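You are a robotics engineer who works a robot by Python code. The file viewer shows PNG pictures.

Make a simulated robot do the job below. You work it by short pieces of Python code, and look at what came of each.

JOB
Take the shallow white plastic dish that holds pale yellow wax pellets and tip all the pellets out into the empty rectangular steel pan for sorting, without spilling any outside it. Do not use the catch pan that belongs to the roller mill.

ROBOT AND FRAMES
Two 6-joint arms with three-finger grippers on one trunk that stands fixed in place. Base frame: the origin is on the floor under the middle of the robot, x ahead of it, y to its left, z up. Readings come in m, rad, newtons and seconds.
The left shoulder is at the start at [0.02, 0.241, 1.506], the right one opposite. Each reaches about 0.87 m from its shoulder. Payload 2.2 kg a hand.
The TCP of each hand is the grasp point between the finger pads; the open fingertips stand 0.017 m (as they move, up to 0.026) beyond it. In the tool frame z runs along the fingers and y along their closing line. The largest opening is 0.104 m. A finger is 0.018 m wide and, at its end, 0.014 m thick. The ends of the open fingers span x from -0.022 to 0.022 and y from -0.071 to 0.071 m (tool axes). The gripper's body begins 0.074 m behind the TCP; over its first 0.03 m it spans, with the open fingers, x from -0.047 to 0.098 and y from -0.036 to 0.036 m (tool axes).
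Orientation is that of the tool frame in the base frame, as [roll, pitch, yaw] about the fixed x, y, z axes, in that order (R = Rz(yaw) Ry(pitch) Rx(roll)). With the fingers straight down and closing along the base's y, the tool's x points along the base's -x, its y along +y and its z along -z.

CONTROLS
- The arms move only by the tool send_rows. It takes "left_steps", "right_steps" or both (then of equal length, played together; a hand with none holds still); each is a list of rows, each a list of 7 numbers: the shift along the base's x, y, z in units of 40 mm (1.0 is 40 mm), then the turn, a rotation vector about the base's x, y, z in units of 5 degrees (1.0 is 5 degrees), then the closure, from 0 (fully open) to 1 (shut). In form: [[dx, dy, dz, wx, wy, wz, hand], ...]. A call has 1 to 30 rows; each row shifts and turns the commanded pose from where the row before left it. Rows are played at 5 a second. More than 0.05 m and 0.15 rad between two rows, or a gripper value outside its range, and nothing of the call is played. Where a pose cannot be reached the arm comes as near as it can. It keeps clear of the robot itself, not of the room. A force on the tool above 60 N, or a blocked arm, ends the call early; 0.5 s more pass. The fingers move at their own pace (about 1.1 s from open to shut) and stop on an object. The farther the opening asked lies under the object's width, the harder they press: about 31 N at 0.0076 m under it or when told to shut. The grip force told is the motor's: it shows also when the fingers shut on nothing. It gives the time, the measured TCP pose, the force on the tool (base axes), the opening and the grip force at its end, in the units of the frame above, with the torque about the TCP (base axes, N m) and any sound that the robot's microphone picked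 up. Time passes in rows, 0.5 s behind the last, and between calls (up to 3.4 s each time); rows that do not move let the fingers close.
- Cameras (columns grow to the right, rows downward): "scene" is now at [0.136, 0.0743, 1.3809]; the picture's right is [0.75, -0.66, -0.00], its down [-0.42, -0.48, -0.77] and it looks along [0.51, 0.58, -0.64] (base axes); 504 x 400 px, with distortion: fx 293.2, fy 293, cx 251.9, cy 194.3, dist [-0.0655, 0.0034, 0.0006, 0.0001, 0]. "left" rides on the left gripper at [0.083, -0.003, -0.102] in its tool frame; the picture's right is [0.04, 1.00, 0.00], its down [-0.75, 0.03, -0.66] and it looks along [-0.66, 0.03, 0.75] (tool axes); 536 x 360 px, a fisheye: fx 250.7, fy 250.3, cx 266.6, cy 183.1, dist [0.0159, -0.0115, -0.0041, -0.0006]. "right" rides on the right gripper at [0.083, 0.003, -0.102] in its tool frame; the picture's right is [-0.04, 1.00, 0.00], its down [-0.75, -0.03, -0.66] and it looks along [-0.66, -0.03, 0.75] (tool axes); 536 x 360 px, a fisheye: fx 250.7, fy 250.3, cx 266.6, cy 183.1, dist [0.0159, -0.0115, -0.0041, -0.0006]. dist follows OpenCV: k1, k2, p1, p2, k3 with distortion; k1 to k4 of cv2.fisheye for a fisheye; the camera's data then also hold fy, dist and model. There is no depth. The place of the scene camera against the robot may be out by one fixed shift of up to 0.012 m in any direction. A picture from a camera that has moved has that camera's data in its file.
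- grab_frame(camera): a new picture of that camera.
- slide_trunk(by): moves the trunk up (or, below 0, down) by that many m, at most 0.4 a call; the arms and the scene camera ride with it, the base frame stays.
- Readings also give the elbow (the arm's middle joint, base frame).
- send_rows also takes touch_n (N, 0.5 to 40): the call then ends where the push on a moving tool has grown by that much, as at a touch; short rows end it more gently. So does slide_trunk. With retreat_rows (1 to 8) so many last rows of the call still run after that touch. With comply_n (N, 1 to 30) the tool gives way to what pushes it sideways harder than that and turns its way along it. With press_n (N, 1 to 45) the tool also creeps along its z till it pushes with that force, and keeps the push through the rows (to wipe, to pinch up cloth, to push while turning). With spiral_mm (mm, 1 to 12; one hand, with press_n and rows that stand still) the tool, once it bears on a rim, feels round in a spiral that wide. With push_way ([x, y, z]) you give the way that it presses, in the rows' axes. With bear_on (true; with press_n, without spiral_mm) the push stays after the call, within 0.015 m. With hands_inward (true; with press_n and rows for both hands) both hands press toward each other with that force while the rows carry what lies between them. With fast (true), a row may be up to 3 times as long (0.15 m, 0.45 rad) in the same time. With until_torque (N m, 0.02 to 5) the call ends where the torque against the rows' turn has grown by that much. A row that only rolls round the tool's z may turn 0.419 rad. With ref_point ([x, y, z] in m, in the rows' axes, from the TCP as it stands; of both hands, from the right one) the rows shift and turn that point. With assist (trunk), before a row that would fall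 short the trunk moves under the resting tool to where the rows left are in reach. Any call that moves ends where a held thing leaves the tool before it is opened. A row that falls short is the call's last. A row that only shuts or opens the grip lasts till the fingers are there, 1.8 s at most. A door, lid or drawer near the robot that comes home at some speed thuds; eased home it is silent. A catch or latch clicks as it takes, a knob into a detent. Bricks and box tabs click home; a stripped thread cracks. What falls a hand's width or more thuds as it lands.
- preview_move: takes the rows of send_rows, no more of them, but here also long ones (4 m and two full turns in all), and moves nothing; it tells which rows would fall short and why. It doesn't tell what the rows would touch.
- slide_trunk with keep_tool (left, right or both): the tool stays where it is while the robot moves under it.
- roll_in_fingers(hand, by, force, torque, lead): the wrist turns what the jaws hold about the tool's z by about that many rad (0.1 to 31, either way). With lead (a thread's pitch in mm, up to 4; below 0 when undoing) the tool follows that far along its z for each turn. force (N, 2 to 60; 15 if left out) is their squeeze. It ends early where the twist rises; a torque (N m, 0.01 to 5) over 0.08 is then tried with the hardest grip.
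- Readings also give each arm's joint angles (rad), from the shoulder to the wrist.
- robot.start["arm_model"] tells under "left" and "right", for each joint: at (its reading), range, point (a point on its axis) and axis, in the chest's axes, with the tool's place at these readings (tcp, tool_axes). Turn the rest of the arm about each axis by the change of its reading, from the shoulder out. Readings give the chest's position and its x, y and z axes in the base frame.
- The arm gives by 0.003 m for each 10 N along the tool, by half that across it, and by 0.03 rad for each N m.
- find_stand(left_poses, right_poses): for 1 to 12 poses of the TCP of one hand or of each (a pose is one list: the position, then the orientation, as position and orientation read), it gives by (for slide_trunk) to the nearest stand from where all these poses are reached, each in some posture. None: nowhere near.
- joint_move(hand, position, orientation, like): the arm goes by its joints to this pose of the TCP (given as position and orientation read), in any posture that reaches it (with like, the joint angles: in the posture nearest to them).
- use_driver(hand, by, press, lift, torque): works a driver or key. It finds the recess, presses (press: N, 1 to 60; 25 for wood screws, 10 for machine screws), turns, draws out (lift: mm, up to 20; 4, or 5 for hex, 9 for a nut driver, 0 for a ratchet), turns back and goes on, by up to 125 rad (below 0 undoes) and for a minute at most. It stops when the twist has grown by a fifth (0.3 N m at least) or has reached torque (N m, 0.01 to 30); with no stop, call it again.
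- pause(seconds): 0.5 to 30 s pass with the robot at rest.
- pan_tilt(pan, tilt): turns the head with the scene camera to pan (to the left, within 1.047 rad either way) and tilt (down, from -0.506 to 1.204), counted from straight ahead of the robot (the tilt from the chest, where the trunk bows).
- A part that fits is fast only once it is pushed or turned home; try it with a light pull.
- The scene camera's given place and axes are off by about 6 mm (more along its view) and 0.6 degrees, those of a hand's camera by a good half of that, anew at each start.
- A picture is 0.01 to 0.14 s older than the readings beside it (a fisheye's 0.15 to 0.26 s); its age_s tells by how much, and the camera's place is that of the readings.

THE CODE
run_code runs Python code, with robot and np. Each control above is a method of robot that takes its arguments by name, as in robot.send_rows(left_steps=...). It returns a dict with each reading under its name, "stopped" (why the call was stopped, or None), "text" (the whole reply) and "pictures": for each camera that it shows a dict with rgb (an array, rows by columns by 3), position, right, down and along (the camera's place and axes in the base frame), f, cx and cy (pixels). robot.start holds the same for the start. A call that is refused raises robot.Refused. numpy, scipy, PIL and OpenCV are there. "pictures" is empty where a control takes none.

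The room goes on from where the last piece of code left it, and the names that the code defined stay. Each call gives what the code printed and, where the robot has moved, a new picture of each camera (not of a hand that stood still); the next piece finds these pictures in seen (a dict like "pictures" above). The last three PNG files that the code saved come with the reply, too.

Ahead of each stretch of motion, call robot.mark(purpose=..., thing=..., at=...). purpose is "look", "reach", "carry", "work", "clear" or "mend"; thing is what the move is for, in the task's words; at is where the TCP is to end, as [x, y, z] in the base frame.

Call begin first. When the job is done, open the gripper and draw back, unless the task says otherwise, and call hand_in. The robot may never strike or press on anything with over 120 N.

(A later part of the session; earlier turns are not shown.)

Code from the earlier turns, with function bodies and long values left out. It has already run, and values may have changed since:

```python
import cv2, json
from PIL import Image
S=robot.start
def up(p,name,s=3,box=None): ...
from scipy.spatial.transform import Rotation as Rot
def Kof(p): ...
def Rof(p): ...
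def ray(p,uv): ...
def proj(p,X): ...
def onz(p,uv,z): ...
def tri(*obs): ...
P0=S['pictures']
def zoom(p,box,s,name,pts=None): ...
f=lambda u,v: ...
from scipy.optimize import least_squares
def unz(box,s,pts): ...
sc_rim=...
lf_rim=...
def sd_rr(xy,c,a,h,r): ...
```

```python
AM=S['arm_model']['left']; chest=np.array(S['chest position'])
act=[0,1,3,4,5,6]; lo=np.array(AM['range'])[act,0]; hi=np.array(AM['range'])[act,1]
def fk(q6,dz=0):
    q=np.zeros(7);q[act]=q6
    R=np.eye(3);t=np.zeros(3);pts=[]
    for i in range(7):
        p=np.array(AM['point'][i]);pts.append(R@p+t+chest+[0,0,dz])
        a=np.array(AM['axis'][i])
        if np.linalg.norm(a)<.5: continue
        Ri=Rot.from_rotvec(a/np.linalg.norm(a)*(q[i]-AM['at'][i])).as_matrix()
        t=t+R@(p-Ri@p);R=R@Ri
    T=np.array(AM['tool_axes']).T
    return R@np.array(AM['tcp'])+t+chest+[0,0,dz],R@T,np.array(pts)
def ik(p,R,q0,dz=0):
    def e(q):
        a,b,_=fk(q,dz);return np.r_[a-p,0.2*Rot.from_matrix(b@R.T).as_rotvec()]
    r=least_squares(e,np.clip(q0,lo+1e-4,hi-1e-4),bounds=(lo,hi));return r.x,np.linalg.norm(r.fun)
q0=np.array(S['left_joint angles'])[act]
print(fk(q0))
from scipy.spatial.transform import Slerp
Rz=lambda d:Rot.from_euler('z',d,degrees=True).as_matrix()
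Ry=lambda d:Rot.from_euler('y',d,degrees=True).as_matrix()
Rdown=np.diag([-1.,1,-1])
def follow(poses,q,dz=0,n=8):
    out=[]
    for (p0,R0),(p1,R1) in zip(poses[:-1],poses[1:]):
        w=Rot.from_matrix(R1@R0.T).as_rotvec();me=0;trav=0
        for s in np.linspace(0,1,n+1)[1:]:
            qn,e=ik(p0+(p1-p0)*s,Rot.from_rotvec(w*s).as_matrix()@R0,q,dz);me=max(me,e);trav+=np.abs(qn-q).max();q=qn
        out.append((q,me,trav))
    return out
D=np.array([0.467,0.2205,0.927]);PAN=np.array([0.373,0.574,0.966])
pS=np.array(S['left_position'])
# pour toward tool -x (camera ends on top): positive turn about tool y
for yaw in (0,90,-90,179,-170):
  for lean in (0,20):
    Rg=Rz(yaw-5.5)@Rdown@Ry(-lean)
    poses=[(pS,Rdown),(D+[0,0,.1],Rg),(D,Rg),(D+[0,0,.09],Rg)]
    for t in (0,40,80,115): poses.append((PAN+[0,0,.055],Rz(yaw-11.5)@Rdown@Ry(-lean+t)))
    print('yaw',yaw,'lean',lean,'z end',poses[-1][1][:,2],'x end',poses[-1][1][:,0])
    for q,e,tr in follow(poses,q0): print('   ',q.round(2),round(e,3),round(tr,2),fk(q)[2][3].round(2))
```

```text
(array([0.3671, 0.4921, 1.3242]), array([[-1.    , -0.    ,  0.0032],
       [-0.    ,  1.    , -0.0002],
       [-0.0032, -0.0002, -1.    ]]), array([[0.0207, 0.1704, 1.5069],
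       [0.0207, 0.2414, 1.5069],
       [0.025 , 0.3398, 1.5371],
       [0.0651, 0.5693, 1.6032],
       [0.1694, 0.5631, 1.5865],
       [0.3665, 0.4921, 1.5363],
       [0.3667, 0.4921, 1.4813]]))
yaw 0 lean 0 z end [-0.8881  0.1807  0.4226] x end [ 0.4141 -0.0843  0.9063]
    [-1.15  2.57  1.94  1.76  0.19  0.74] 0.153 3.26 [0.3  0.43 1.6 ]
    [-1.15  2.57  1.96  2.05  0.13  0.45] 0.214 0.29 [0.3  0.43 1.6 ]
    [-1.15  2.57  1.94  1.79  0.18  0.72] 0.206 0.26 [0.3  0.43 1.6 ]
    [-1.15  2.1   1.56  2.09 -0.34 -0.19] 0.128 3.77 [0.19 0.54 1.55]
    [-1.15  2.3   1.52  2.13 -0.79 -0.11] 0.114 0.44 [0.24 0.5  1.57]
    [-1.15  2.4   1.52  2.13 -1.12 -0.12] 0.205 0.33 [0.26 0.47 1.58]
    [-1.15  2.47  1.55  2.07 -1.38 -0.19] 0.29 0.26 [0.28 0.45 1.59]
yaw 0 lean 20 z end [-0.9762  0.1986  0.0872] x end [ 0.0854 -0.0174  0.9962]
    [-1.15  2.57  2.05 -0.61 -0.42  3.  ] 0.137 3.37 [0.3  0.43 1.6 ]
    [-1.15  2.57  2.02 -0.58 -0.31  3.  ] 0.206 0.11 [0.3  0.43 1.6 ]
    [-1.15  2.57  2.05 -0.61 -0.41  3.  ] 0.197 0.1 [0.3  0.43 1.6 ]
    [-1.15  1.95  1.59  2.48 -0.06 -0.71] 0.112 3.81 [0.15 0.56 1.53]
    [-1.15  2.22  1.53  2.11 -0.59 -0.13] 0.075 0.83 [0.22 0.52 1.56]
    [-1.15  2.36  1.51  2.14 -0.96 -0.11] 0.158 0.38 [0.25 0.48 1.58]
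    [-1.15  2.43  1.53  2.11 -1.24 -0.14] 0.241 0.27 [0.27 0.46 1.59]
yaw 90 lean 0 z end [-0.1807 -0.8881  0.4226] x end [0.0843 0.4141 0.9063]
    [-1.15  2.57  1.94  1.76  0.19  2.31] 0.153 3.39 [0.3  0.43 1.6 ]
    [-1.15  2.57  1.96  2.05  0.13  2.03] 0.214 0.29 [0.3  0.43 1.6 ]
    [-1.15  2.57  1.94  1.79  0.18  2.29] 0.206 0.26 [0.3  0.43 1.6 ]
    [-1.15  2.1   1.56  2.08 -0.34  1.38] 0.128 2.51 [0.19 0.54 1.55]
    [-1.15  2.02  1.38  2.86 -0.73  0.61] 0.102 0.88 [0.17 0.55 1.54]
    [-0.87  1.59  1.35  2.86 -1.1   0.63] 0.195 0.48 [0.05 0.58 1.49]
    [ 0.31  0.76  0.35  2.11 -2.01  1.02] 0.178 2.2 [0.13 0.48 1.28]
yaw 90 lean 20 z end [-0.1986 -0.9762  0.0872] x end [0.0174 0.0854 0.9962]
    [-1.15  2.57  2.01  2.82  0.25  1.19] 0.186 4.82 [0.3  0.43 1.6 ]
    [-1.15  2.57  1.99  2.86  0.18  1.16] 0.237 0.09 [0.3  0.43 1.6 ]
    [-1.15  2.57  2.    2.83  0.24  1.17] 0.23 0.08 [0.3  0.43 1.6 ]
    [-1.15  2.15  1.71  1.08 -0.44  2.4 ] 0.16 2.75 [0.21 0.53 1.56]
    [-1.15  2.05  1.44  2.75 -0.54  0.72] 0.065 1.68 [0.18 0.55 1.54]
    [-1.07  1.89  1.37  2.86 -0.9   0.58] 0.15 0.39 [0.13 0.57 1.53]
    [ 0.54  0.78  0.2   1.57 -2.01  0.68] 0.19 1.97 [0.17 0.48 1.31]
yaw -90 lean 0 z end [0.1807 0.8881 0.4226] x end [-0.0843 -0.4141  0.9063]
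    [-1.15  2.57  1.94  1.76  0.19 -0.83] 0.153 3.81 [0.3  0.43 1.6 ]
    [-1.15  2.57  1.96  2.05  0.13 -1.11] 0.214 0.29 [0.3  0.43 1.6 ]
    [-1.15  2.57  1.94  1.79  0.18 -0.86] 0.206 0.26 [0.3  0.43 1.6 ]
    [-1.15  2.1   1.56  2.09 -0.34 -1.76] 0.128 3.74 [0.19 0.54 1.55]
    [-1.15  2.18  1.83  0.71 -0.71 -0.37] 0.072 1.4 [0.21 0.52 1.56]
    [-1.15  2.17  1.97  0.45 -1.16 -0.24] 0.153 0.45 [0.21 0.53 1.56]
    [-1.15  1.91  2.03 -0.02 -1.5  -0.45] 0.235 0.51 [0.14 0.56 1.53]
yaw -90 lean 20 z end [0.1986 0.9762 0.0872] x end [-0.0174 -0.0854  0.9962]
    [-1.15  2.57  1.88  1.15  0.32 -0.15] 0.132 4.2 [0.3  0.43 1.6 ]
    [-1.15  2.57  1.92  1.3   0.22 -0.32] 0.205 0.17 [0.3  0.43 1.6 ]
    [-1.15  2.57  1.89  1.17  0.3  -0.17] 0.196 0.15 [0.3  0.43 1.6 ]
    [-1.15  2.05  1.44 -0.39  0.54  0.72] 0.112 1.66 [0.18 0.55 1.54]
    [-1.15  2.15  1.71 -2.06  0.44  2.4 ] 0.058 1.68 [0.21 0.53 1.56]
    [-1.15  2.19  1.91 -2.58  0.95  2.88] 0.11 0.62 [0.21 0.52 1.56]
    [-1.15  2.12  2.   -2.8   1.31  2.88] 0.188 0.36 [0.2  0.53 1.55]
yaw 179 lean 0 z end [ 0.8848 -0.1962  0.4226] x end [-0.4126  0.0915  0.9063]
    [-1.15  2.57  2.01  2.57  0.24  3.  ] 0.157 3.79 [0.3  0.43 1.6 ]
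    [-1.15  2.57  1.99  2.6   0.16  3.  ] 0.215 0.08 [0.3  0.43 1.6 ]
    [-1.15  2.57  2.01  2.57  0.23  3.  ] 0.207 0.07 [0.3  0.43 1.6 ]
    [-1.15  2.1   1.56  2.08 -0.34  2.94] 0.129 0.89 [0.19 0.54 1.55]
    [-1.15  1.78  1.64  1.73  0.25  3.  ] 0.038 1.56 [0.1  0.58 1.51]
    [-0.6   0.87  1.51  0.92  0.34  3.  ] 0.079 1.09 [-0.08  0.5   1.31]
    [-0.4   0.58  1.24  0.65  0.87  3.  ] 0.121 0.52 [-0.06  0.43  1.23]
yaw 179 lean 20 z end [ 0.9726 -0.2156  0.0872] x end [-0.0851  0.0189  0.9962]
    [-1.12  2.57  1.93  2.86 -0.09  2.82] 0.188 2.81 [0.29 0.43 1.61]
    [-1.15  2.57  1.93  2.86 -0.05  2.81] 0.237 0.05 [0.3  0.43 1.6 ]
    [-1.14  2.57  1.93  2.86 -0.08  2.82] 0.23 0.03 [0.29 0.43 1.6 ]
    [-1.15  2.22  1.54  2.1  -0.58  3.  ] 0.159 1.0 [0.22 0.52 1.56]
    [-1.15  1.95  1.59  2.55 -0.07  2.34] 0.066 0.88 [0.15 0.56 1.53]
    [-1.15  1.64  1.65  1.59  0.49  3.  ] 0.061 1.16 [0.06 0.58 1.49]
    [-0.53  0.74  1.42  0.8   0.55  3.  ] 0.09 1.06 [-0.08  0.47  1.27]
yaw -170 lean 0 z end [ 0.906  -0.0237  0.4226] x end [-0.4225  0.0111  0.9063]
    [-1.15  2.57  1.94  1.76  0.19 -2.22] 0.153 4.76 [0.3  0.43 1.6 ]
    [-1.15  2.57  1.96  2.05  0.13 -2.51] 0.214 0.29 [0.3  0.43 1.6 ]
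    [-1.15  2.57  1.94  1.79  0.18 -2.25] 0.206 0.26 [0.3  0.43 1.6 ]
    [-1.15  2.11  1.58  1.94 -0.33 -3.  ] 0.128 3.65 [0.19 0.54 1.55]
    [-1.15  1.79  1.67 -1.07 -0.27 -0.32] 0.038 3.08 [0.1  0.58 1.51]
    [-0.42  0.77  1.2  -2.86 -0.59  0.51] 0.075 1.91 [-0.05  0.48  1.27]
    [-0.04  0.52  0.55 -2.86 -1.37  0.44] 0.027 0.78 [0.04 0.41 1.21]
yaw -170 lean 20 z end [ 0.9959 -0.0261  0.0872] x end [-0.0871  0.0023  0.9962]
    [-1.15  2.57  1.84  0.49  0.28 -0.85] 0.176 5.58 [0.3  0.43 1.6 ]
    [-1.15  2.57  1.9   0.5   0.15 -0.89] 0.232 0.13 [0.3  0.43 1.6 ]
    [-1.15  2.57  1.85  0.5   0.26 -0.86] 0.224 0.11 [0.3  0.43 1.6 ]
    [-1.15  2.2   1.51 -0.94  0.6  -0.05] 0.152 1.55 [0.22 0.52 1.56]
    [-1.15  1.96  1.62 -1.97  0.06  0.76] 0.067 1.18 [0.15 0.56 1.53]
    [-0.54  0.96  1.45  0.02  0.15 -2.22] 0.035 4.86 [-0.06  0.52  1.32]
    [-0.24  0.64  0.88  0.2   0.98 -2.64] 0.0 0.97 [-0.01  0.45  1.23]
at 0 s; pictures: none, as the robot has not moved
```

```python
def allik(p,R,dz=0):
    sol=[]
    for q5 in(-2.5,-1.2,0,1.2,2.5):
      for q6 in(-1.2,1.2):
        for q7 in(-2,0,2):
            q,e=ik(p,R,np.array([.4,.2,1.,q5,q6,q7]),dz)
            if e<1e-3 and not any(np.abs(q-s).max()<.05 for s in sol): sol.append(q)
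    return sol
for dz in (0,-0.1):
 for yaw in (0,90,-90,180):
  for lean in (0,20):
    Rg=Rz(yaw-5.5)@Rdown@Ry(-lean)
    poses=[(D,Rg),(D+[0,0,.09],Rg)]
    for t in (0,40,80,115): poses.append((PAN+[0,0,.055],Rz(yaw-11.5)@Rdown@Ry(-lean+t)))
    for qg in allik(D,Rg,dz):
        if qg[1]>1.57: continue
        print('dz',dz,'yaw',yaw,'lean',lean,'z end',poses[-1][1][:,2],qg.round(2))
        for q,e,tr in follow(poses,qg,dz): print('   ',q.round(2),round(e,3),round(tr,2),fk(q,dz)[2][3].round(2))
```

```text
dz 0 yaw 0 lean 0 z end [-0.8881  0.1807  0.4226] [ 0.3  -0.04  1.2  -0.04 -1.51 -0.08]
    [ 0.3  -0.05  1.49 -0.05 -1.79 -0.09] 0.0 0.3 [0.15 0.22 1.19]
    [ 0.07  0.84  1.33  0.84 -1.49 -0.38] 0.0 0.9 [0.07 0.5  1.28]
    [ 0.76  0.49  0.4  -0.06 -1.81 -0.66] 0.0 1.08 [0.25 0.4  1.31]
    [ 0.83  0.37  0.18 -0.51 -1.95 -0.69] 0.079 0.57 [0.28 0.37 1.31]
    [ 0.78  0.29  0.04 -0.96 -2.01 -0.91] 0.145 0.45 [0.27 0.34 1.3 ]
dz 0 yaw 0 lean 20 z end [-0.9762  0.1986  0.0872] [ 0.08 -0.03  1.45 -0.   -1.19 -0.1 ]
    [ 0.09 -0.04  1.73 -0.01 -1.47 -0.1 ] 0.0 0.29 [0.08 0.23 1.17]
    [-0.25  1.03  1.47  1.17 -0.94 -0.35] 0.0 1.2 [0.01 0.54 1.33]
    [ 0.37  0.65  1.05  0.42 -1.82 -0.52] 0.0 0.97 [0.15 0.45 1.26]
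    [ 0.86  0.42  0.18 -0.31 -1.83 -0.65] 0.038 1.02 [0.28 0.38 1.33]
    [ 0.81  0.33  0.14 -0.68 -2.01 -0.76] 0.108 0.37 [0.28 0.35 1.31]
dz 0 yaw 90 lean 0 z end [-0.1807 -0.8881  0.4226] [ 0.3  -0.04  1.2  -0.04 -1.51  1.49]
    [ 0.3  -0.05  1.49 -0.05 -1.79  1.48] 0.0 0.3 [0.15 0.22 1.19]
    [ 0.07  0.84  1.33  0.84 -1.49  1.19] 0.0 0.91 [0.07 0.5  1.28]
    [ 0.74  0.76  0.18  0.92 -1.72  0.5 ] 0.014 1.2 [0.21 0.48 1.34]
    [ 0.62  0.78  0.18  1.33 -1.98  0.57] 0.104 0.41 [0.19 0.48 1.33]
    [ 0.31  0.76  0.35  2.11 -2.01  1.02] 0.178 0.78 [0.13 0.48 1.28]
dz 0 yaw 90 lean 20 z end [-0.1986 -0.9762  0.0872] [ 0.3  -0.19  1.14 -0.53 -1.45  1.6 ]
    [ 0.28 -0.23  1.45 -0.57 -1.7   1.45] 0.0 0.31 [0.14 0.16 1.19]
    [-0.03  0.76  1.55  0.42 -1.45  1.38] 0.0 1.0 [0.04 0.48 1.26]
    [ 0.29  0.82  0.94  1.06 -1.63  0.91] 0.0 0.82 [0.12 0.49 1.29]
    [ 0.69  0.78  0.18  1.12 -1.85  0.51] 0.06 0.99 [0.2  0.48 1.34]
    [ 0.54  0.78  0.2   1.57 -2.01  0.68] 0.137 0.45 [0.17 0.48 1.31]
dz 0 yaw 90 lean 20 z end [-0.1986 -0.9762  0.0872] [ 0.3  -0.19  1.14  2.61  1.45 -1.55]
    [ 0.28 -0.23  1.45  2.57  1.7  -1.69] 0.0 0.31 [0.14 0.16 1.19]
    [ 0.07  0.44  1.48  2.86  1.55 -1.77] 0.082 0.67 [0.07 0.39 1.2 ]
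    [ 0.99  0.44  0.03  2.86  1.48 -2.23] 0.17 1.53 [0.3  0.39 1.36]
    [ 1.03  0.49  0.03  2.86  1.89 -2.83] 0.252 0.61 [0.3  0.4  1.38]
    [ 0.98  0.49  0.03  2.86  2.01 -3.  ] 0.314 0.21 [0.29 0.4  1.36]
dz 0 yaw -90 lean 0 z end [0.1807 0.8881 0.4226] [ 0.3  -0.04  1.2  -0.04 -1.51 -1.65]
    [ 0.3  -0.05  1.49 -0.05 -1.79 -1.66] 0.0 0.3 [0.15 0.22 1.19]
    [ 0.07  0.84  1.33  0.84 -1.49 -1.95] 0.0 0.91 [0.07 0.5  1.28]
    [-0.07  0.59  1.62 -0.11 -1.43 -1.68] 0.0 0.95 [0.03 0.43 1.22]
    [-0.04  0.28  1.31 -1.18 -1.26 -1.32] 0.0 1.07 [0.04 0.34 1.18]
    [ 0.41  0.22  0.18 -1.93 -1.6  -0.52] 0.006 1.2 [0.18 0.32 1.21]
dz 0 yaw -90 lean 20 z end [0.1986 0.9762 0.0872] [ 0.34  0.1   1.1   0.44 -1.5  -1.75]
    [ 0.32  0.12  1.42  0.47 -1.77 -1.62] 0.0 0.31 [0.16 0.28 1.19]
    [ 0.29  0.82  0.94  1.06 -1.63 -2.23] 0.0 0.89 [0.12 0.49 1.29]
    [-0.03  0.76  1.55  0.42 -1.45 -1.76] 0.0 0.82 [0.04 0.48 1.26]
    [-0.08  0.41  1.54 -0.65 -1.33 -1.58] 0.0 1.06 [0.02 0.38 1.19]
    [ 0.05  0.24  1.02 -1.54 -1.31 -1.04] 0.0 0.89 [0.07 0.32 1.18]
dz 0 yaw -90 lean 20 z end [0.1986 0.9762 0.0872] [ 0.34  0.1   1.1  -2.7   1.5   1.4 ]
    [ 0.32  0.12  1.42 -2.67  1.77  1.52] 0.0 0.31 [0.16 0.28 1.19]
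    [ 0.29  0.81  0.94 -2.08  1.63  0.91] 0.0 0.89 [0.12 0.49 1.29]
    [-0.03  0.76  1.55 -2.73  1.45  1.38] 0.0 0.82 [0.04 0.48 1.26]
    [-0.25  0.89  1.74 -2.86  1.3   1.56] 0.105 0.33 [-0.    0.51  1.29]
    [-0.42  1.12  1.87 -2.86  1.29  1.76] 0.214 0.23 [-0.01  0.55  1.36]
dz -0.1 yaw 0 lean 0 z end [-0.8881  0.1807  0.4226] [ 0.3  -0.05  1.52 -0.05 -1.82 -0.09]
    [ 0.35 -0.07  1.72 -0.08 -2.01 -0.11] 0.016 0.24 [0.17 0.22 1.1 ]
    [ 0.03  1.06  1.55  1.06 -1.59 -0.22] 0.019 1.19 [0.06 0.54 1.24]
    [ 0.91  0.53  0.39 -0.14 -2.01 -0.74] 0.04 1.46 [0.27 0.42 1.25]
    [ 1.01  0.4   0.03 -0.63 -2.01 -0.76] 0.049 0.65 [0.3  0.38 1.26]
    [ 0.86  0.33  0.03 -1.12 -2.01 -1.06] 0.121 0.49 [0.29 0.35 1.22]
dz -0.1 yaw 0 lean 20 z end [-0.9762  0.1986  0.0872] [ 0.09 -0.04  1.76 -0.01 -1.5  -0.1 ]
    [ 0.17 -0.06  1.95 -0.02 -1.78 -0.1 ] 0.0 0.28 [0.11 0.22 1.07]
    [-0.57  1.57  1.65  1.58 -0.68 -0.15] 0.009 1.81 [0.05 0.58 1.39]
    [-1.15  2.34  1.36  2.38 -0.88 -0.33] 0.008 0.9 [0.25 0.49 1.48]
    [-1.15  2.46  1.39  2.26 -1.23 -0.22] 0.099 0.35 [0.28 0.46 1.49]
    [-1.15  2.52  1.44  2.17 -1.49 -0.23] 0.183 0.26 [0.29 0.44 1.49]
dz -0.1 yaw 90 lean 0 z end [-0.1807 -0.8881  0.4226] [ 0.3  -0.05  1.52 -0.05 -1.82  1.48]
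    [ 0.34 -0.07  1.72 -0.08 -2.01  1.46] 0.016 0.24 [0.17 0.22 1.1 ]
    [ 0.03  1.06  1.55  1.06 -1.59  1.35] 0.019 1.19 [0.06 0.54 1.24]
    [ 0.54  0.88  0.7   1.22 -1.99  0.82] 0.0 0.85 [0.16 0.51 1.23]
    [ 0.84  0.83  0.03  1.21 -2.01  0.58] 0.086 0.92 [0.21 0.5  1.28]
    [ 0.19  0.84  0.6   2.49 -2.01  1.31] 0.145 1.28 [0.09 0.5  1.19]
dz -0.1 yaw 90 lean 20 z end [-0.1986 -0.9762  0.0872] [ 0.28 -0.23  1.48 -0.58 -1.73  1.44]
    [ 0.35 -0.28  1.67 -0.66 -1.94  1.29] 0.0 0.22 [0.16 0.15 1.11]
    [-0.05  1.    1.77  0.65 -1.61  1.52] 0.005 1.34 [0.04 0.53 1.22]
    [ 0.22  0.99  1.22  1.27 -1.75  1.11] 0.0 0.75 [0.09 0.53 1.23]
    [ 0.93  0.83  0.03  0.96 -2.01  0.5 ] 0.031 1.18 [0.22 0.49 1.29]
    [ 0.75  0.83  0.03  1.47 -2.01  0.7 ] 0.125 0.51 [0.2  0.49 1.26]
dz -0.1 yaw 90 lean 20 z end [-0.1986 -0.9762  0.0872] [ 0.28 -0.23  1.48  2.56  1.73 -1.71]
    [ 0.35 -0.28  1.67  2.48  1.94 -1.85] 0.0 0.22 [0.16 0.15 1.11]
    [ 0.15  0.49  1.69  2.86  1.87 -1.9 ] 0.094 0.78 [0.1  0.4  1.11]
    [ 1.18  0.53  0.03  2.86  1.78 -2.43] 0.166 1.75 [0.31 0.41 1.32]
    [ 1.16  0.58  0.03  2.86  2.01 -2.92] 0.226 0.49 [0.3  0.43 1.32]
    [ 1.1   0.56  0.03  2.86  2.01 -3.  ] 0.3 0.13 [0.29 0.42 1.3 ]
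dz -0.1 yaw -90 lean 0 z end [0.1807 0.8881 0.4226] [ 0.3  -0.05  1.52 -0.05 -1.82 -1.66]
    [ 0.35 -0.07  1.72 -0.08 -2.01 -1.68] 0.016 0.24 [0.17 0.22 1.1 ]
    [ 0.03  1.06  1.55  1.06 -1.59 -1.79] 0.019 1.19 [0.06 0.54 1.24]
    [-0.08  0.79  1.87  0.09 -1.68 -1.64] 0.0 0.97 [0.03 0.49 1.16]
    [-0.12  0.39  1.69 -1.01 -1.42 -1.59] 0.0 1.1 [0.01 0.37 1.09]
    [ 0.02  0.29  1.15 -1.78 -1.46 -1.08] 0.0 0.78 [0.06 0.34 1.08]
dz -0.1 yaw -90 lean 20 z end [0.1986 0.9762 0.0872] [ 0.32  0.12  1.45  0.48 -1.8  -1.61]
    [ 0.38  0.15  1.65  0.55 -2.01 -1.48] 0.004 0.23 [0.17 0.29 1.1 ]
    [ 0.22  0.99  1.22  1.27 -1.75 -2.03] 0.001 0.98 [0.09 0.53 1.23]
    [-0.05  1.    1.77  0.65 -1.61 -1.62] 0.0 0.75 [0.04 0.53 1.22]
    [-0.11  0.56  1.84 -0.49 -1.58 -1.71] 0.0 1.13 [0.02 0.42 1.11]
    [-0.09  0.32  1.5  -1.37 -1.36 -1.39] 0.0 0.88 [0.02 0.35 1.08]
dz -0.1 yaw -90 lean 20 z end [0.1986 0.9762 0.0872] [ 0.32  0.12  1.44 -2.67  1.79  1.53]
    [ 0.38  0.15  1.65 -2.59  2.01  1.66] 0.004 0.23 [0.17 0.29 1.1 ]
    [ 0.22  0.99  1.22 -1.87  1.75  1.11] 0.001 0.98 [0.09 0.53 1.23]
    [-0.05  1.    1.77 -2.49  1.61  1.52] 0.0 0.75 [0.04 0.53 1.22]
    [-0.31  1.11  1.99 -2.86  1.51  1.76] 0.075 0.61 [0.   0.55 1.25]
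    [-1.15  2.35  2.03 -2.55  1.51  2.99] 0.122 1.5 [0.25 0.48 1.48]
at 0 s; pictures: none, as the robot has not moved
```

```python
LEAN=24; YD=-95.5; YP=-101.7
def tool_from_dish(c,yaw,t,off=np.array([0.008,0,-0.007])):
    Rd=Rz(yaw)@Rdown@Ry(t); return c+Rd@off,Rd@Ry(-LEAN)
pg,Rg=tool_from_dish(D,YD,0)
ppre=pg-0.065*Rg[:,2]
qpre,e=ik(ppre,Rg,np.array([.33,.15,1.3,.5,-1.7,-1.6]));print(pg,ppre,qpre,e,Rot.from_matrix(Rg).as_euler('xyz'))
for s in np.linspace(0,1,9):
    p,R,pts=fk(q0+(qpre-q0)*s);print(p.round(3),R[:,2].round(2),pts[3].round(2))
nrm=Rz(YP)@Rdown@np.array([1.,0,0]);print(nrm)
def lip_pose(s,z,t,yaw=YP):
    Rd=Rz(yaw)@Rdown@Ry(t);lip=PAN+nrm*s;lip[2]=z
    return tool_from_dish(lip+Rd@[0.0425,0,0],yaw,t)
poses=[(ppre,Rg),(pg,Rg),(pg+[0,0.02,.08],Rg),lip_pose(-.13,1.015,8),lip_pose(-.04,1.01,18),lip_pose(0,.995,32),lip_pose(.01,.965,60),lip_pose(.015,.962,80),lip_pose(.015,.965,95),lip_pose(.015,.992,115)]
for q,e,tr in follow(poses,qpre): print('   ',q.round(2),round(e,3),round(tr,2),fk(q)[2][3].round(2),fk(q)[2][5].round(2))
```

```text
[0.4678 0.2285 0.934 ] [0.4703 0.2548 0.9934] [ 0.3411  0.2147  1.273   0.6185 -1.681  -1.6955] 3.78818319142381e-14 [3.1416 0.4189 1.4748]
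[0.367 0.492 1.324] [ 0. -0. -1.] [0.07 0.57 1.6 ]
[0.383 0.519 1.295] [ 0.08 -0.04 -1.  ] [0.05 0.58 1.54]
[0.397 0.536 1.255] [ 0.14 -0.08 -0.99] [0.05 0.58 1.47]
[0.409 0.538 1.207] [ 0.17 -0.12 -0.98] [0.06 0.57 1.4 ]
[0.422 0.521 1.153] [ 0.17 -0.17 -0.97] [0.07 0.54 1.34]
[0.435 0.484 1.099] [ 0.15 -0.23 -0.96] [0.09 0.5  1.28]
[0.449 0.425 1.051] [ 0.11 -0.29 -0.95] [0.11 0.44 1.24]
[0.461 0.348 1.014] [ 0.04 -0.35 -0.94] [0.14 0.38 1.21]
[0.47  0.255 0.993] [-0.04 -0.4  -0.91] [0.16 0.31 1.2 ]
[0.2028 0.9792 0.    ]
    [ 0.35  0.14  1.08  0.55 -1.52 -1.77] 0.0 0.19 [0.17 0.29 1.2 ] [0.48 0.31 1.13]
    [ 0.33  0.21  1.36  0.62 -1.74 -1.65] 0.0 0.27 [0.16 0.31 1.2 ] [0.48 0.33 1.21]
    [ 0.03  0.83  1.42  1.1  -1.59 -1.89] 0.0 0.62 [0.06 0.49 1.28] [0.37 0.55 1.23]
    [ 0.13  0.86  1.24  0.95 -1.53 -2.03] 0.0 0.17 [0.08 0.5  1.29] [0.38 0.6  1.24]
    [ 0.09  0.85  1.31  0.72 -1.43 -1.96] 0.0 0.23 [0.07 0.5  1.28] [0.37 0.58 1.24]
    [-0.04  0.66  1.51  0.04 -1.36 -1.72] 0.0 0.68 [0.04 0.45 1.23] [0.35 0.48 1.18]
    [-0.07  0.46  1.5  -0.52 -1.31 -1.6 ] 0.0 0.56 [0.03 0.4  1.2 ] [0.34 0.42 1.13]
    [-0.06  0.33  1.4  -0.95 -1.26 -1.44] 0.0 0.43 [0.03 0.35 1.18] [0.33 0.38 1.08]
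    [-0.02  0.23  1.21 -1.44 -1.31 -1.18] 0.0 0.49 [0.04 0.32 1.17] [0.33 0.35 1.03]
at 0 s; pictures: none, as the robot has not moved
```

```python
ppre=pg-0.08*Rg[:,2]
qpre,e=ik(ppre,Rg,qpre)
like=np.zeros(7);like[act]=qpre
robot.mark(purpose='reach',thing='white plastic dish of wax pellets',at=[float(x) for x in ppre])
r=robot.joint_move(hand='left',position=ppre.tolist(),orientation=Rot.from_matrix(Rg).as_euler('xyz').tolist(),like=like.tolist())
print(r['text'])
```

```text
clock: 3.5
left_position: [0.4711, 0.2619, 1.0075]
left_orientation: [3.138, 0.416, 1.478]
left_ft_force: [-0.4, 1.6, 0.1]
left_torque: [-0.01, 0.01, 0.0]
left_width: 0.104
left_gripper_force: 0.1
left_joint angles: [0.342, 0.234, 0.0, 1.312, 0.637, -1.712, -1.676]
left_elbow: [0.1593, 0.3236, 1.2047]
right_position: [0.5151, -0.2395, 1.1155]
right_orientation: [3.141, -0.001, 3.141]
right_ft_force: [-0.9, -0.4, 0.6]
right_torque: [0.02, 0.03, -0.02]
right_width: 0.1041
right_gripper_force: 0.1
right_joint angles: [0.515, 0.0, 0.0, 1.492, -0.002, -2.005, 0.0]
right_elbow: [0.2144, -0.2426, 1.2216]
trunk travel left (down, up): [-0.698, 0.044]
chest position: [0.0003, 0.0004, 1.5071]
chest axes: [[1.0, 0.0, -0.0008], [0.0, 1.0, -0.0002], [0.0008, 0.0002, 1.0]]
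head pan, tilt: [0.846, 0.693]
at 4 s; pictures: scene, left
```

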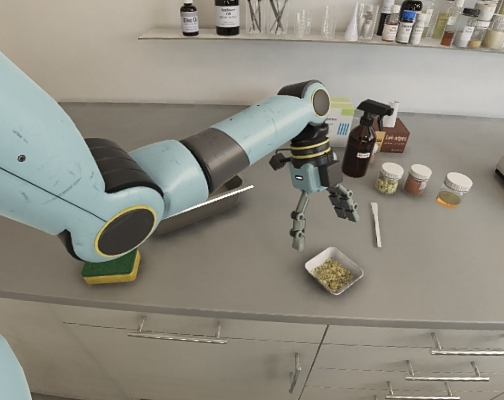

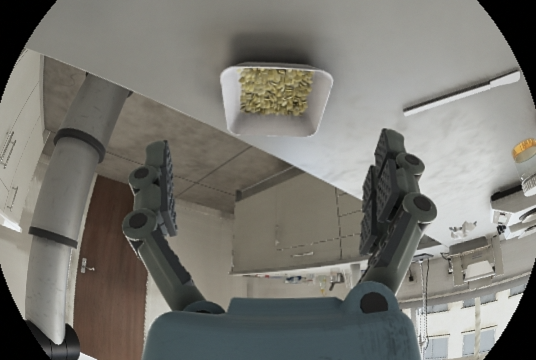

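```python
P1=dict(seen); r1=r
print({k:v for k,v in P1['left'].items() if k!='rgb'})
def rr_pts(c,a,h,rad,n=60):
    out=[]
    for k in range(4):
        cc=np.array([np.cos(np.pi/4+k*np.pi/2),np.sin(np.pi/4+k*np.pi/2)])*np.sqrt(2)*(np.array(h)-rad)
        for th in np.linspace(k*np.pi/2,(k+1)*np.pi/2,6): out.append(cc+rad*np.array([np.cos(th),np.sin(th)]))
    out=np.array(out); full=[]
    for i in range(len(out)):
        a0,b0=out[i],out[(i+1)%len(out)]; m=max(1,int(np.linalg.norm(b0-a0)/.004))
        full+= [a0+(b0-a0)*j/m for j in range(m)]
    full=np.array(full)
    return np.c_[full,np.zeros(len(full))]@Rz(a).T+c
zoom(P1['left'],(205,45,350,150),9,'a.png',proj(P1['left'],rr_pts(D,-5.5,.0425,.012)))
zoom(P1['scene'],(250,100,390,300),6,'b.png',proj(P1['scene'],[r['left_position']]))
zoom(P1['left'],(390,55,536,130),8,'c.png')
```

```text
{'position': array([0.4784, 0.3797, 1.0659]), 'right': array([ 0.9983, -0.0565, -0.0127]), 'down': array([-0.0125, -0.4236,  0.9058]), 'along': array([-0.0566, -0.9041, -0.4235]), 'f': 250.7, 'cx': 266.6, 'cy': 183.1, 'fy': 250.3, 'dist': array([ 0.0159, -0.0115, -0.0041, -0.0006]), 'model': 'fisheye', 'age_s': 0.223}
at 4 s; pictures: a.png, b.png, c.png
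```

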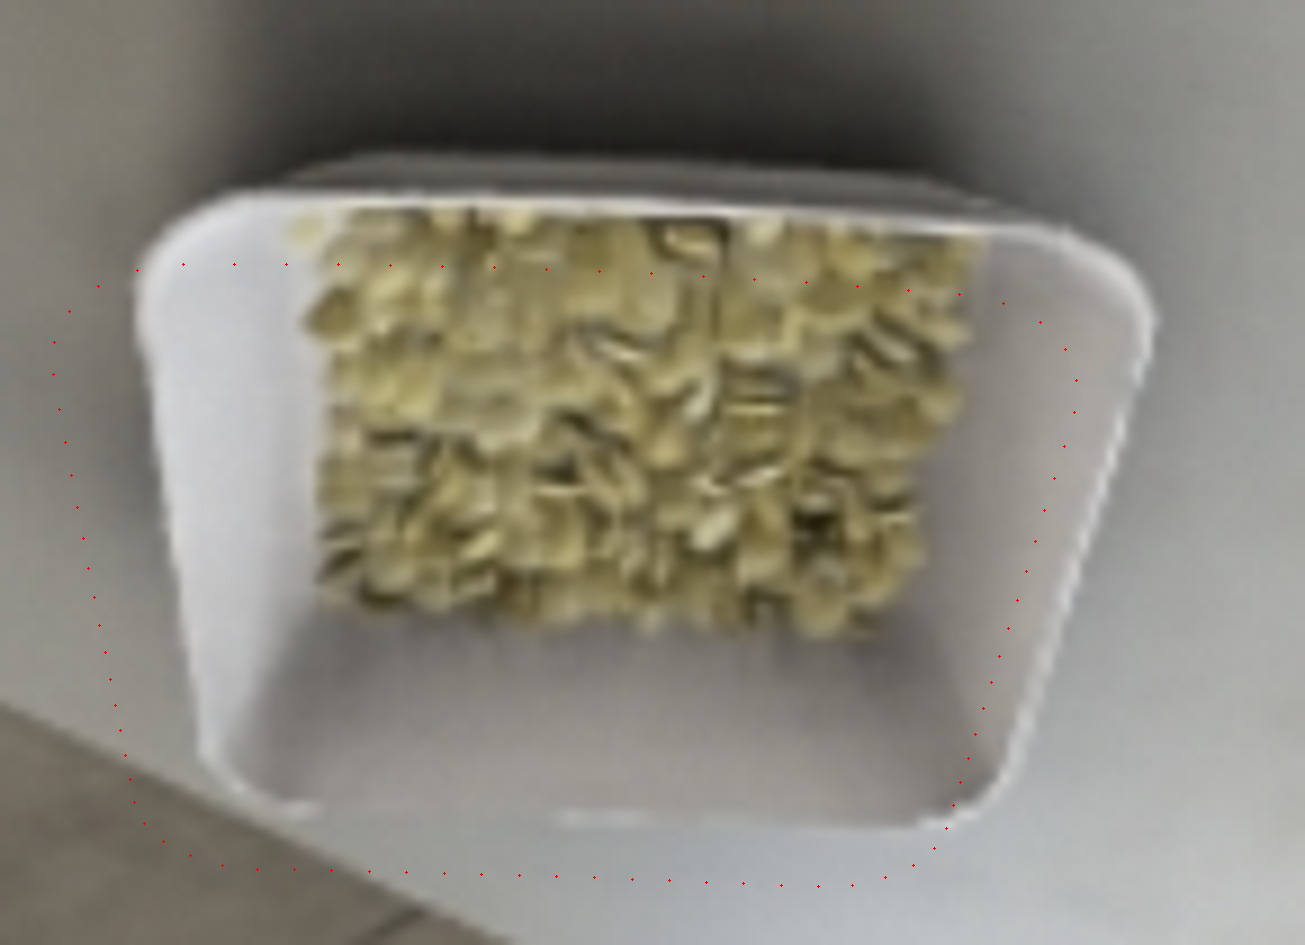

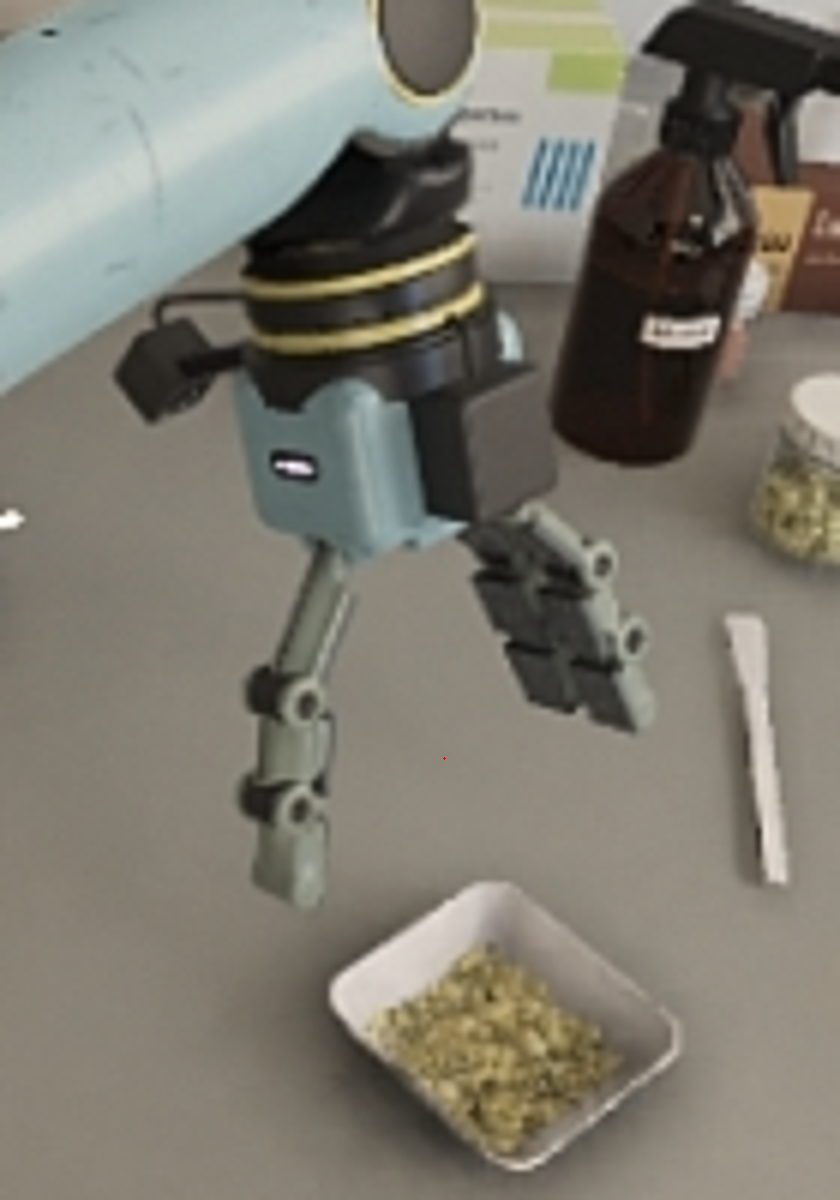

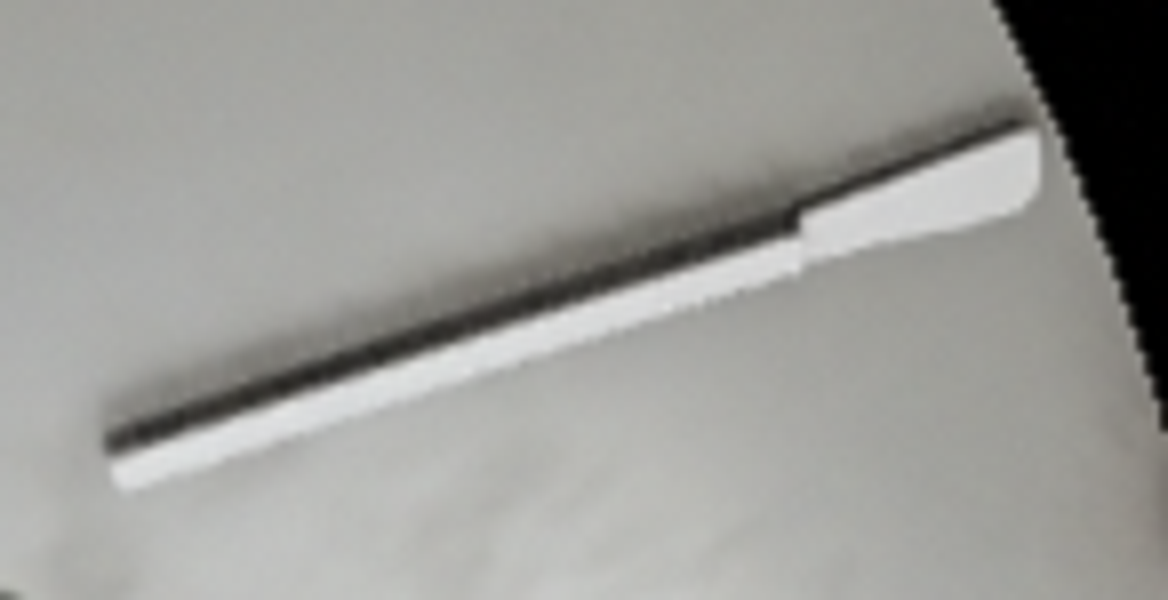

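```python
g=robot.grab_frame(camera='left'); L1=g['pictures']['left']
g2=robot.grab_frame(camera='scene'); S1=g2['pictures']['scene']
print(L1['position'],S1['position'],np.abs(L1['rgb'].astype(float)-P1['left']['rgb']).mean())
l1_rim=unz((205,45),9,[(135,310),(148,258),(190,215),(250,190),(400,190),(600,197),(800,208),(1000,222),(1070,232),(1125,262),(1157,320),(1135,410),(1095,540),(1055,660),(1015,775),(985,812),(920,830),(780,830),(600,828),(420,823),(300,819),(240,803),(200,750),(183,630),(165,500),(148,390)])
for z in (0.915,0.92,0.925,0.93):
  for nm,p,pts in(('l0',P0['left'],lf_rim),('l1',L1,l1_rim),('sc',P0['scene'],sc_rim)):
    X=onz(p,pts,z)[:,:2]
    rr=least_squares(lambda x:sd_rr(X,x[:2],x[2],x[3:5],x[5]),[*X.mean(0),0,.04,.04,.01])
    print(z,nm,rr.x,np.degrees(rr.x[2]).round(1),np.abs(rr.fun).max().round(4))
sp=unz((390,55),8,[(118,476),(1040,165)])
print(tri((L1,sp[0]),(P0['scene'],f(1138,740)),(P0['left'],f(446,423)),(P0['right'],f(1492,410))))
print(tri((L1,sp[1]),(P0['scene'],f(1123,607)),(P0['left'],f(555,529)),(P0['right'],f(1489,553))))
print(tri((L1,sp[0]),(P0['right'],f(1492,410))),tri((L1,sp[1]),(P0['right'],f(1489,553))))
def pose(r,h='left'): return np.array(r[h+'_position']),Rot.from_euler('xyz',r[h+'_orientation']).as_matrix()
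p,R=pose(r1)
tips=np.array([[x,.052,.017] for x in(-.022,-.004,.004,.022)]+[[x,-.052,.017] for x in(-.009,.009)]+[[x,-.066,.017] for x in(-.009,.009)]+[[.022,.066,.017]])
zoom(L1,(120,110,430,230),5,'a.png',proj(L1,tips@R.T+p))
zoom(S1,(280,180,370,260),12,'b.png',proj(S1,tips@R.T+p))
zoom(L1,(205,45,350,150),9,'c.png',l1_rim)
```

```text
[0.4784 0.3797 1.0659] [0.136  0.0743 1.3819] 0.7878161276948591
0.915 l0 [ 0.4704  0.215  -0.0925  0.0441  0.044   0.0125] -5.3 0.0009
0.915 l1 [ 0.474   0.2152 -0.0883  0.0448  0.0451  0.0132] -5.1 0.001
0.915 sc [ 0.4772  0.2233 -0.0985  0.0431  0.0433  0.0117] -5.6 0.0006
0.92 l0 [ 0.4686  0.2177 -0.0925  0.0437  0.0435  0.0123] -5.3 0.0009
0.92 l1 [ 0.4742  0.2207 -0.0883  0.0433  0.0437  0.0128] -5.1 0.001
0.92 sc [ 0.4735  0.2217 -0.0985  0.0426  0.0429  0.0116] -5.6 0.0006
0.925 l0 [ 0.4668  0.2204 -0.0925  0.0433  0.0431  0.0122] -5.3 0.0009
0.925 l1 [ 0.4743  0.2261 -0.0883  0.0418  0.0422  0.0123] -5.1 0.0009
0.925 sc [ 0.4699  0.2201 -0.0985  0.0422  0.0424  0.0115] -5.6 0.0006
0.93 l0 [ 0.4649  0.2231 -0.0925  0.0428  0.0427  0.0121] -5.3 0.0009
0.93 l1 [ 0.4745  0.2316 -0.0883  0.0403  0.0407  0.0119] -5.1 0.0009
0.93 sc [ 0.4662  0.2185 -0.0985  0.0417  0.0419  0.0113] -5.6 0.0006
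(array([0.6031, 0.1983, 0.9058]), [0.0036, 0.0027, 0.0015, 0.0021])
(array([0.7232, 0.2816, 0.9059]), [0.0046, 0.0024, 0.0053, 0.0043])
(array([0.6039, 0.2015, 0.9066]), [0.0016, 0.0016]) (array([0.727 , 0.2855, 0.906 ]), [0.0013, 0.0013])
at 4 s; pictures: a.png, b.png, c.png
```

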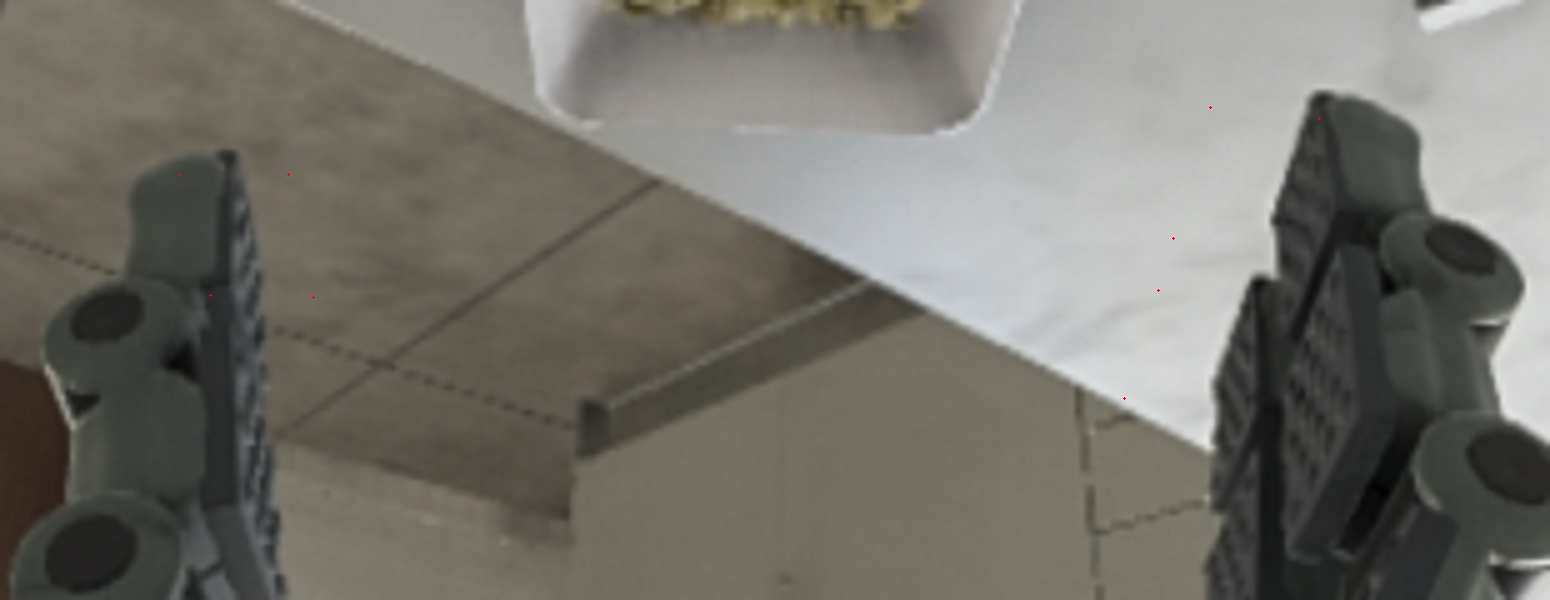

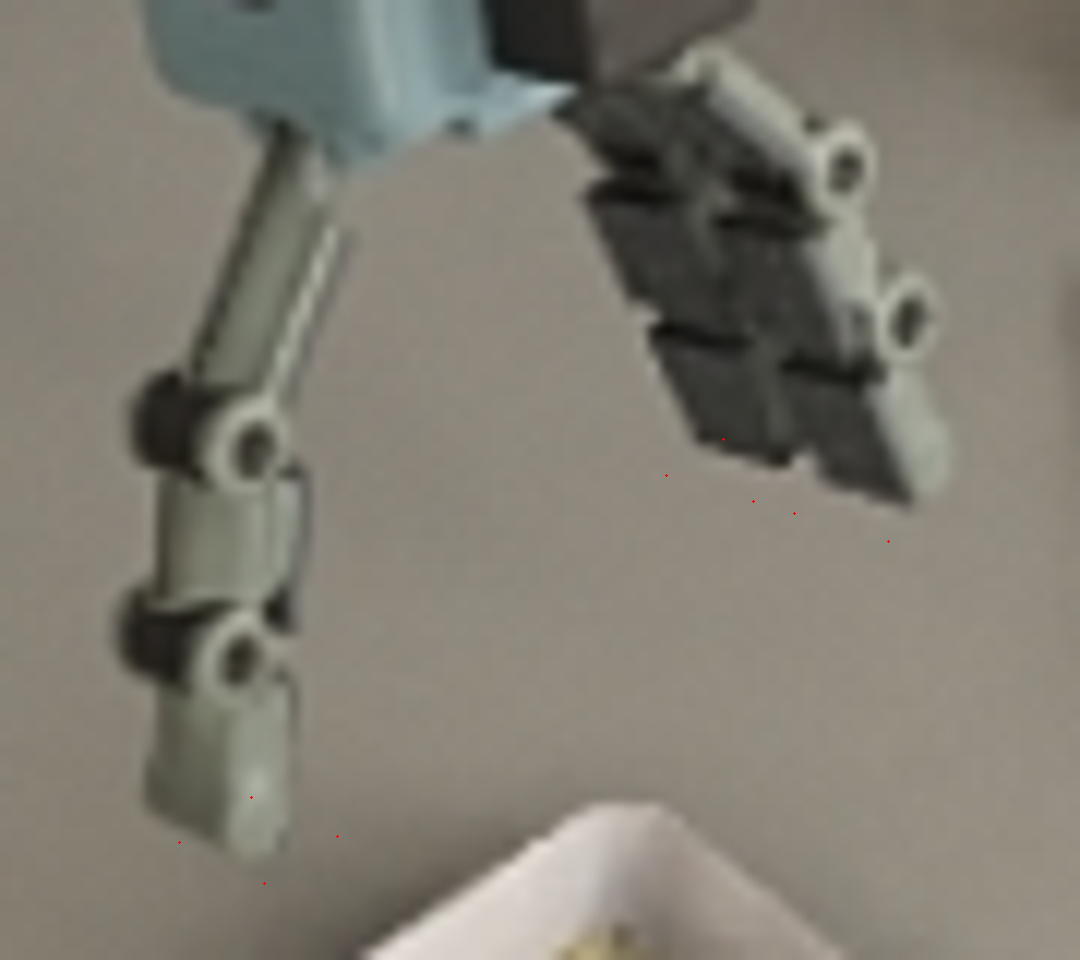

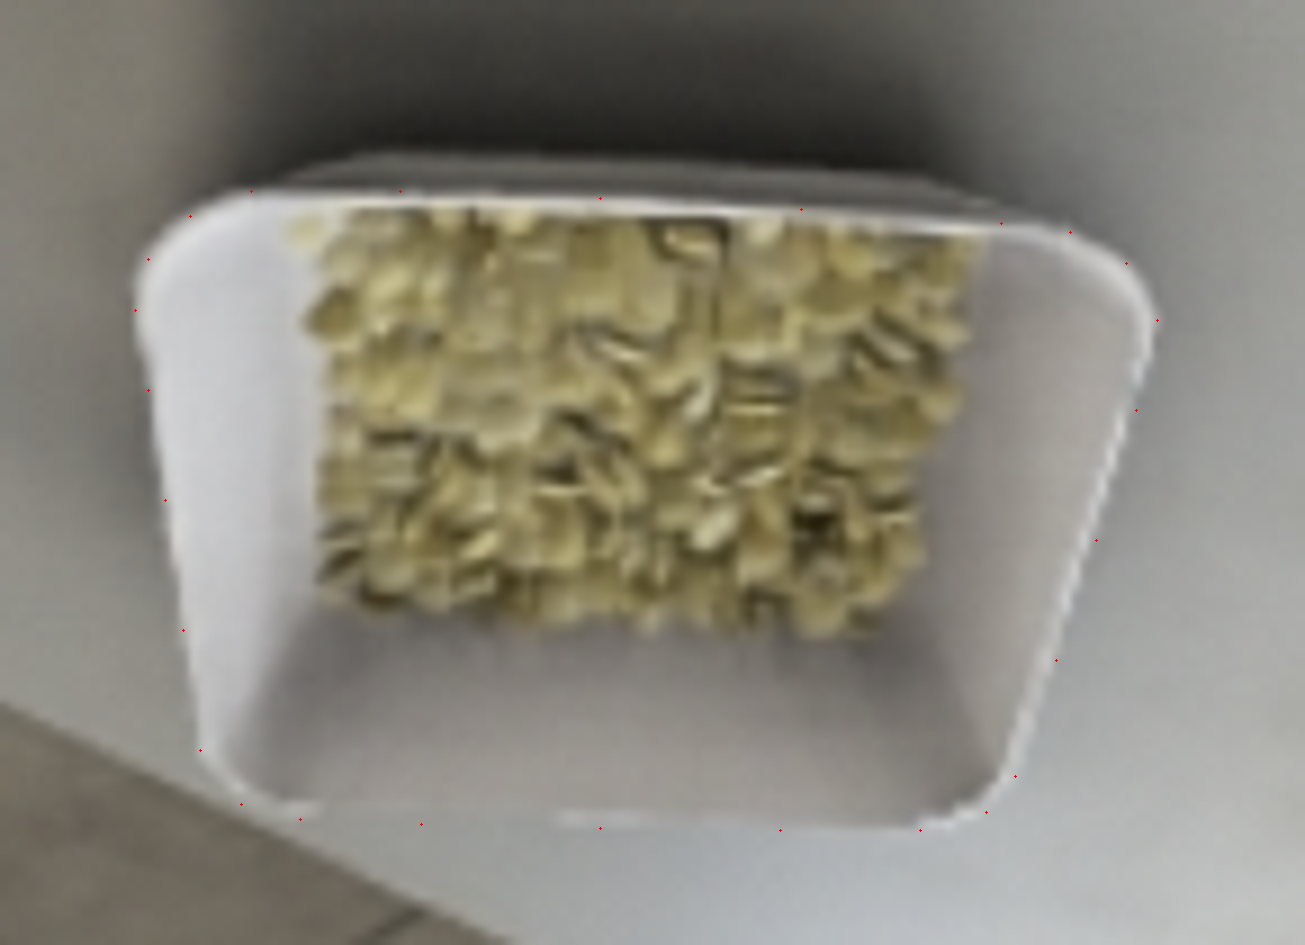

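```python
def corr(p,e):
    Rc=Rof(p); Rn=Rc@Rot.from_rotvec(e[3:]).as_matrix()
    q=dict(p); q['position']=p['position']+Rc@e[:3]; q['right'],q['down'],q['along']=Rn.T; return q
pT,RT=pose(r1)
tipL=unz((120,110),5,[(235,151),(1313,94),(1272,218),(1253,279),(1213,385)])
tipS=unz((280,180),12,[(698,440),(785,468),(822,480),(912,507),(148,805),(232,850)])
panS=unz((110,145),8,[(98,310),(903,75),(1155,328),(228,664)])
panL=[f(1126,8),f(988,371),f(763,320)]
def pancorn(x): return np.array([[-x[4],x[5],0],[x[4],x[5],0],[x[4],-x[5],0],[-x[4],-x[5],0]])@Rz(np.degrees(x[3])).T+x[:3]
def res(x):
    eL,eS,eR=x[0:6],x[6:12],x[12:18];d=x[18:24];pn=x[24:30];w=x[30];s=x[31:37].reshape(2,3);tz=x[37]
    l0,l1,s0,s1,r0=corr(P0['left'],eL),corr(L1,eL),corr(P0['scene'],eS),corr(S1,eS),corr(P0['right'],eR)
    o=[eL[:3]/.0025,eL[3:]/.005,eS[:3]/.006,eS[3:]/.009,eR[:3]/.0025,eR[3:]/.005,[(tz-.017)/.0007,(w-.057)/.002]]
    for c,pts,sg in((l0,lf_rim,.002),(l1,l1_rim,.0008),(s0,sc_rim,.002)):
        o.append(sd_rr(onz(c,pts,d[2])[:,:2],d[:2],d[3],d[4],d[5])/sg)
    tl=np.array([[.009,-w,tz]]+[[a,w,tz] for a in(.022,.004,-.004,-.022)])
    ts=np.array([[a,w,tz] for a in(.022,.004,-.004,-.022)]+[[.009,-w-.013,tz-.002],[-.009,-w-.013,tz-.002]])
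    o.append((proj(l1,tl@RT.T+pT)-tipL).ravel()/1.5);o.append((proj(s1,ts@RT.T+pT)-tipS).ravel()/.9)
    pc=pancorn(pn);o.append((proj(s0,pc)-panS).ravel()/.7);o.append((proj(l0,pc[:3])-panL).ravel()/.7)
    for c,uv in((l1,sp),(s0,[f(1138,740),f(1123,607)]),(l0,[f(446,423),f(555,529)]),(r0,[f(1492,410),f(1489,553)])):
        o.append((proj(c,s)-uv).ravel()/1.)
    return np.concatenate(o)
x0=np.r_[np.zeros(18),.471,.221,.921,-.09,.043,.012,.373,.574,.965,-.2,.132,.081,.057,.603,.198,.906,.723,.28,.906,.017]
B=least_squares(res,x0,x_scale=.001);sd=np.sqrt(np.diag(np.linalg.inv(B.jac.T@B.jac)))
for n,sl in(('eL',slice(0,6)),('eS',slice(6,12)),('eR',slice(12,18)),('dish',slice(18,24)),('pan',slice(24,30)),('rest',slice(30,38))): print(n,B.x[sl],sd[sl])
print(np.sqrt((B.fun**2).mean()),np.abs(B.fun).max())
eL,eS=B.x[:6],B.x[6:12]
bot=unz((205,45),9,[(370,150),(640,155),(915,174)])
for z in(.894,.897,.9,.903): print(z,((onz(corr(L1,eL),bot,z)-B.x[18:21])@Rz(np.degrees(B.x[21]))).round(4).tolist())
spb=unz((390,55),8,[(103,432),(108,456)])
print(onz(corr(L1,eL),spb[1],B.x[33]),[onz(corr(L1,eL),spb[0],B.x[33]-k) for k in(.003,.004,.005)])
```

```text
eL [-0.0037  0.0018  0.0051  0.0011  0.0011  0.0024] [0.0007 0.0007 0.0012 0.0026 0.0025 0.0027]
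eS [-0.0029  0.0043 -0.0012 -0.0005  0.0035 -0.0122] [0.003  0.003  0.0028 0.0053 0.0048 0.004 ]
eR [-0.0006 -0.0007  0.0013  0.0013 -0.0033 -0.0023] [0.0024 0.002  0.0023 0.0045 0.004  0.0042]
dish [ 0.4707  0.218   0.9214 -0.0897  0.0428  0.0124] [0.0004 0.0008 0.001  0.0083 0.0003 0.001 ]
pan [ 0.3742  0.5733  0.9588 -0.1885  0.1326  0.0805] [0.0016 0.0013 0.0029 0.0053 0.0009 0.0008]
rest [0.0591 0.6025 0.1949 0.9053 0.7239 0.2792 0.9041 0.0167] [0.0006 0.0017 0.0016 0.0018 0.003  0.0016 0.0022 0.0007]
0.4972016783904992 2.0464935118178125
0.894 [[-0.0249, 0.0264, -0.0274], [-0.0002, 0.0266, -0.0274], [0.0253, 0.0263, -0.0274]]
0.897 [[-0.0247, 0.0287, -0.0244], [-0.0004, 0.0289, -0.0244], [0.0246, 0.0286, -0.0244]]
0.9 [[-0.0244, 0.0309, -0.0214], [-0.0006, 0.0311, -0.0214], [0.024, 0.0309, -0.0214]]
0.903 [[-0.0242, 0.0332, -0.0184], [-0.0008, 0.0334, -0.0184], [0.0234, 0.0331, -0.0184]]
[0.6001 0.1981 0.9053] [array([0.5999, 0.1993, 0.9023]), array([0.6006, 0.1983, 0.9013]), array([0.6014, 0.1972, 0.9003])]
at 4 s; pictures: none, as the robot has not moved
```

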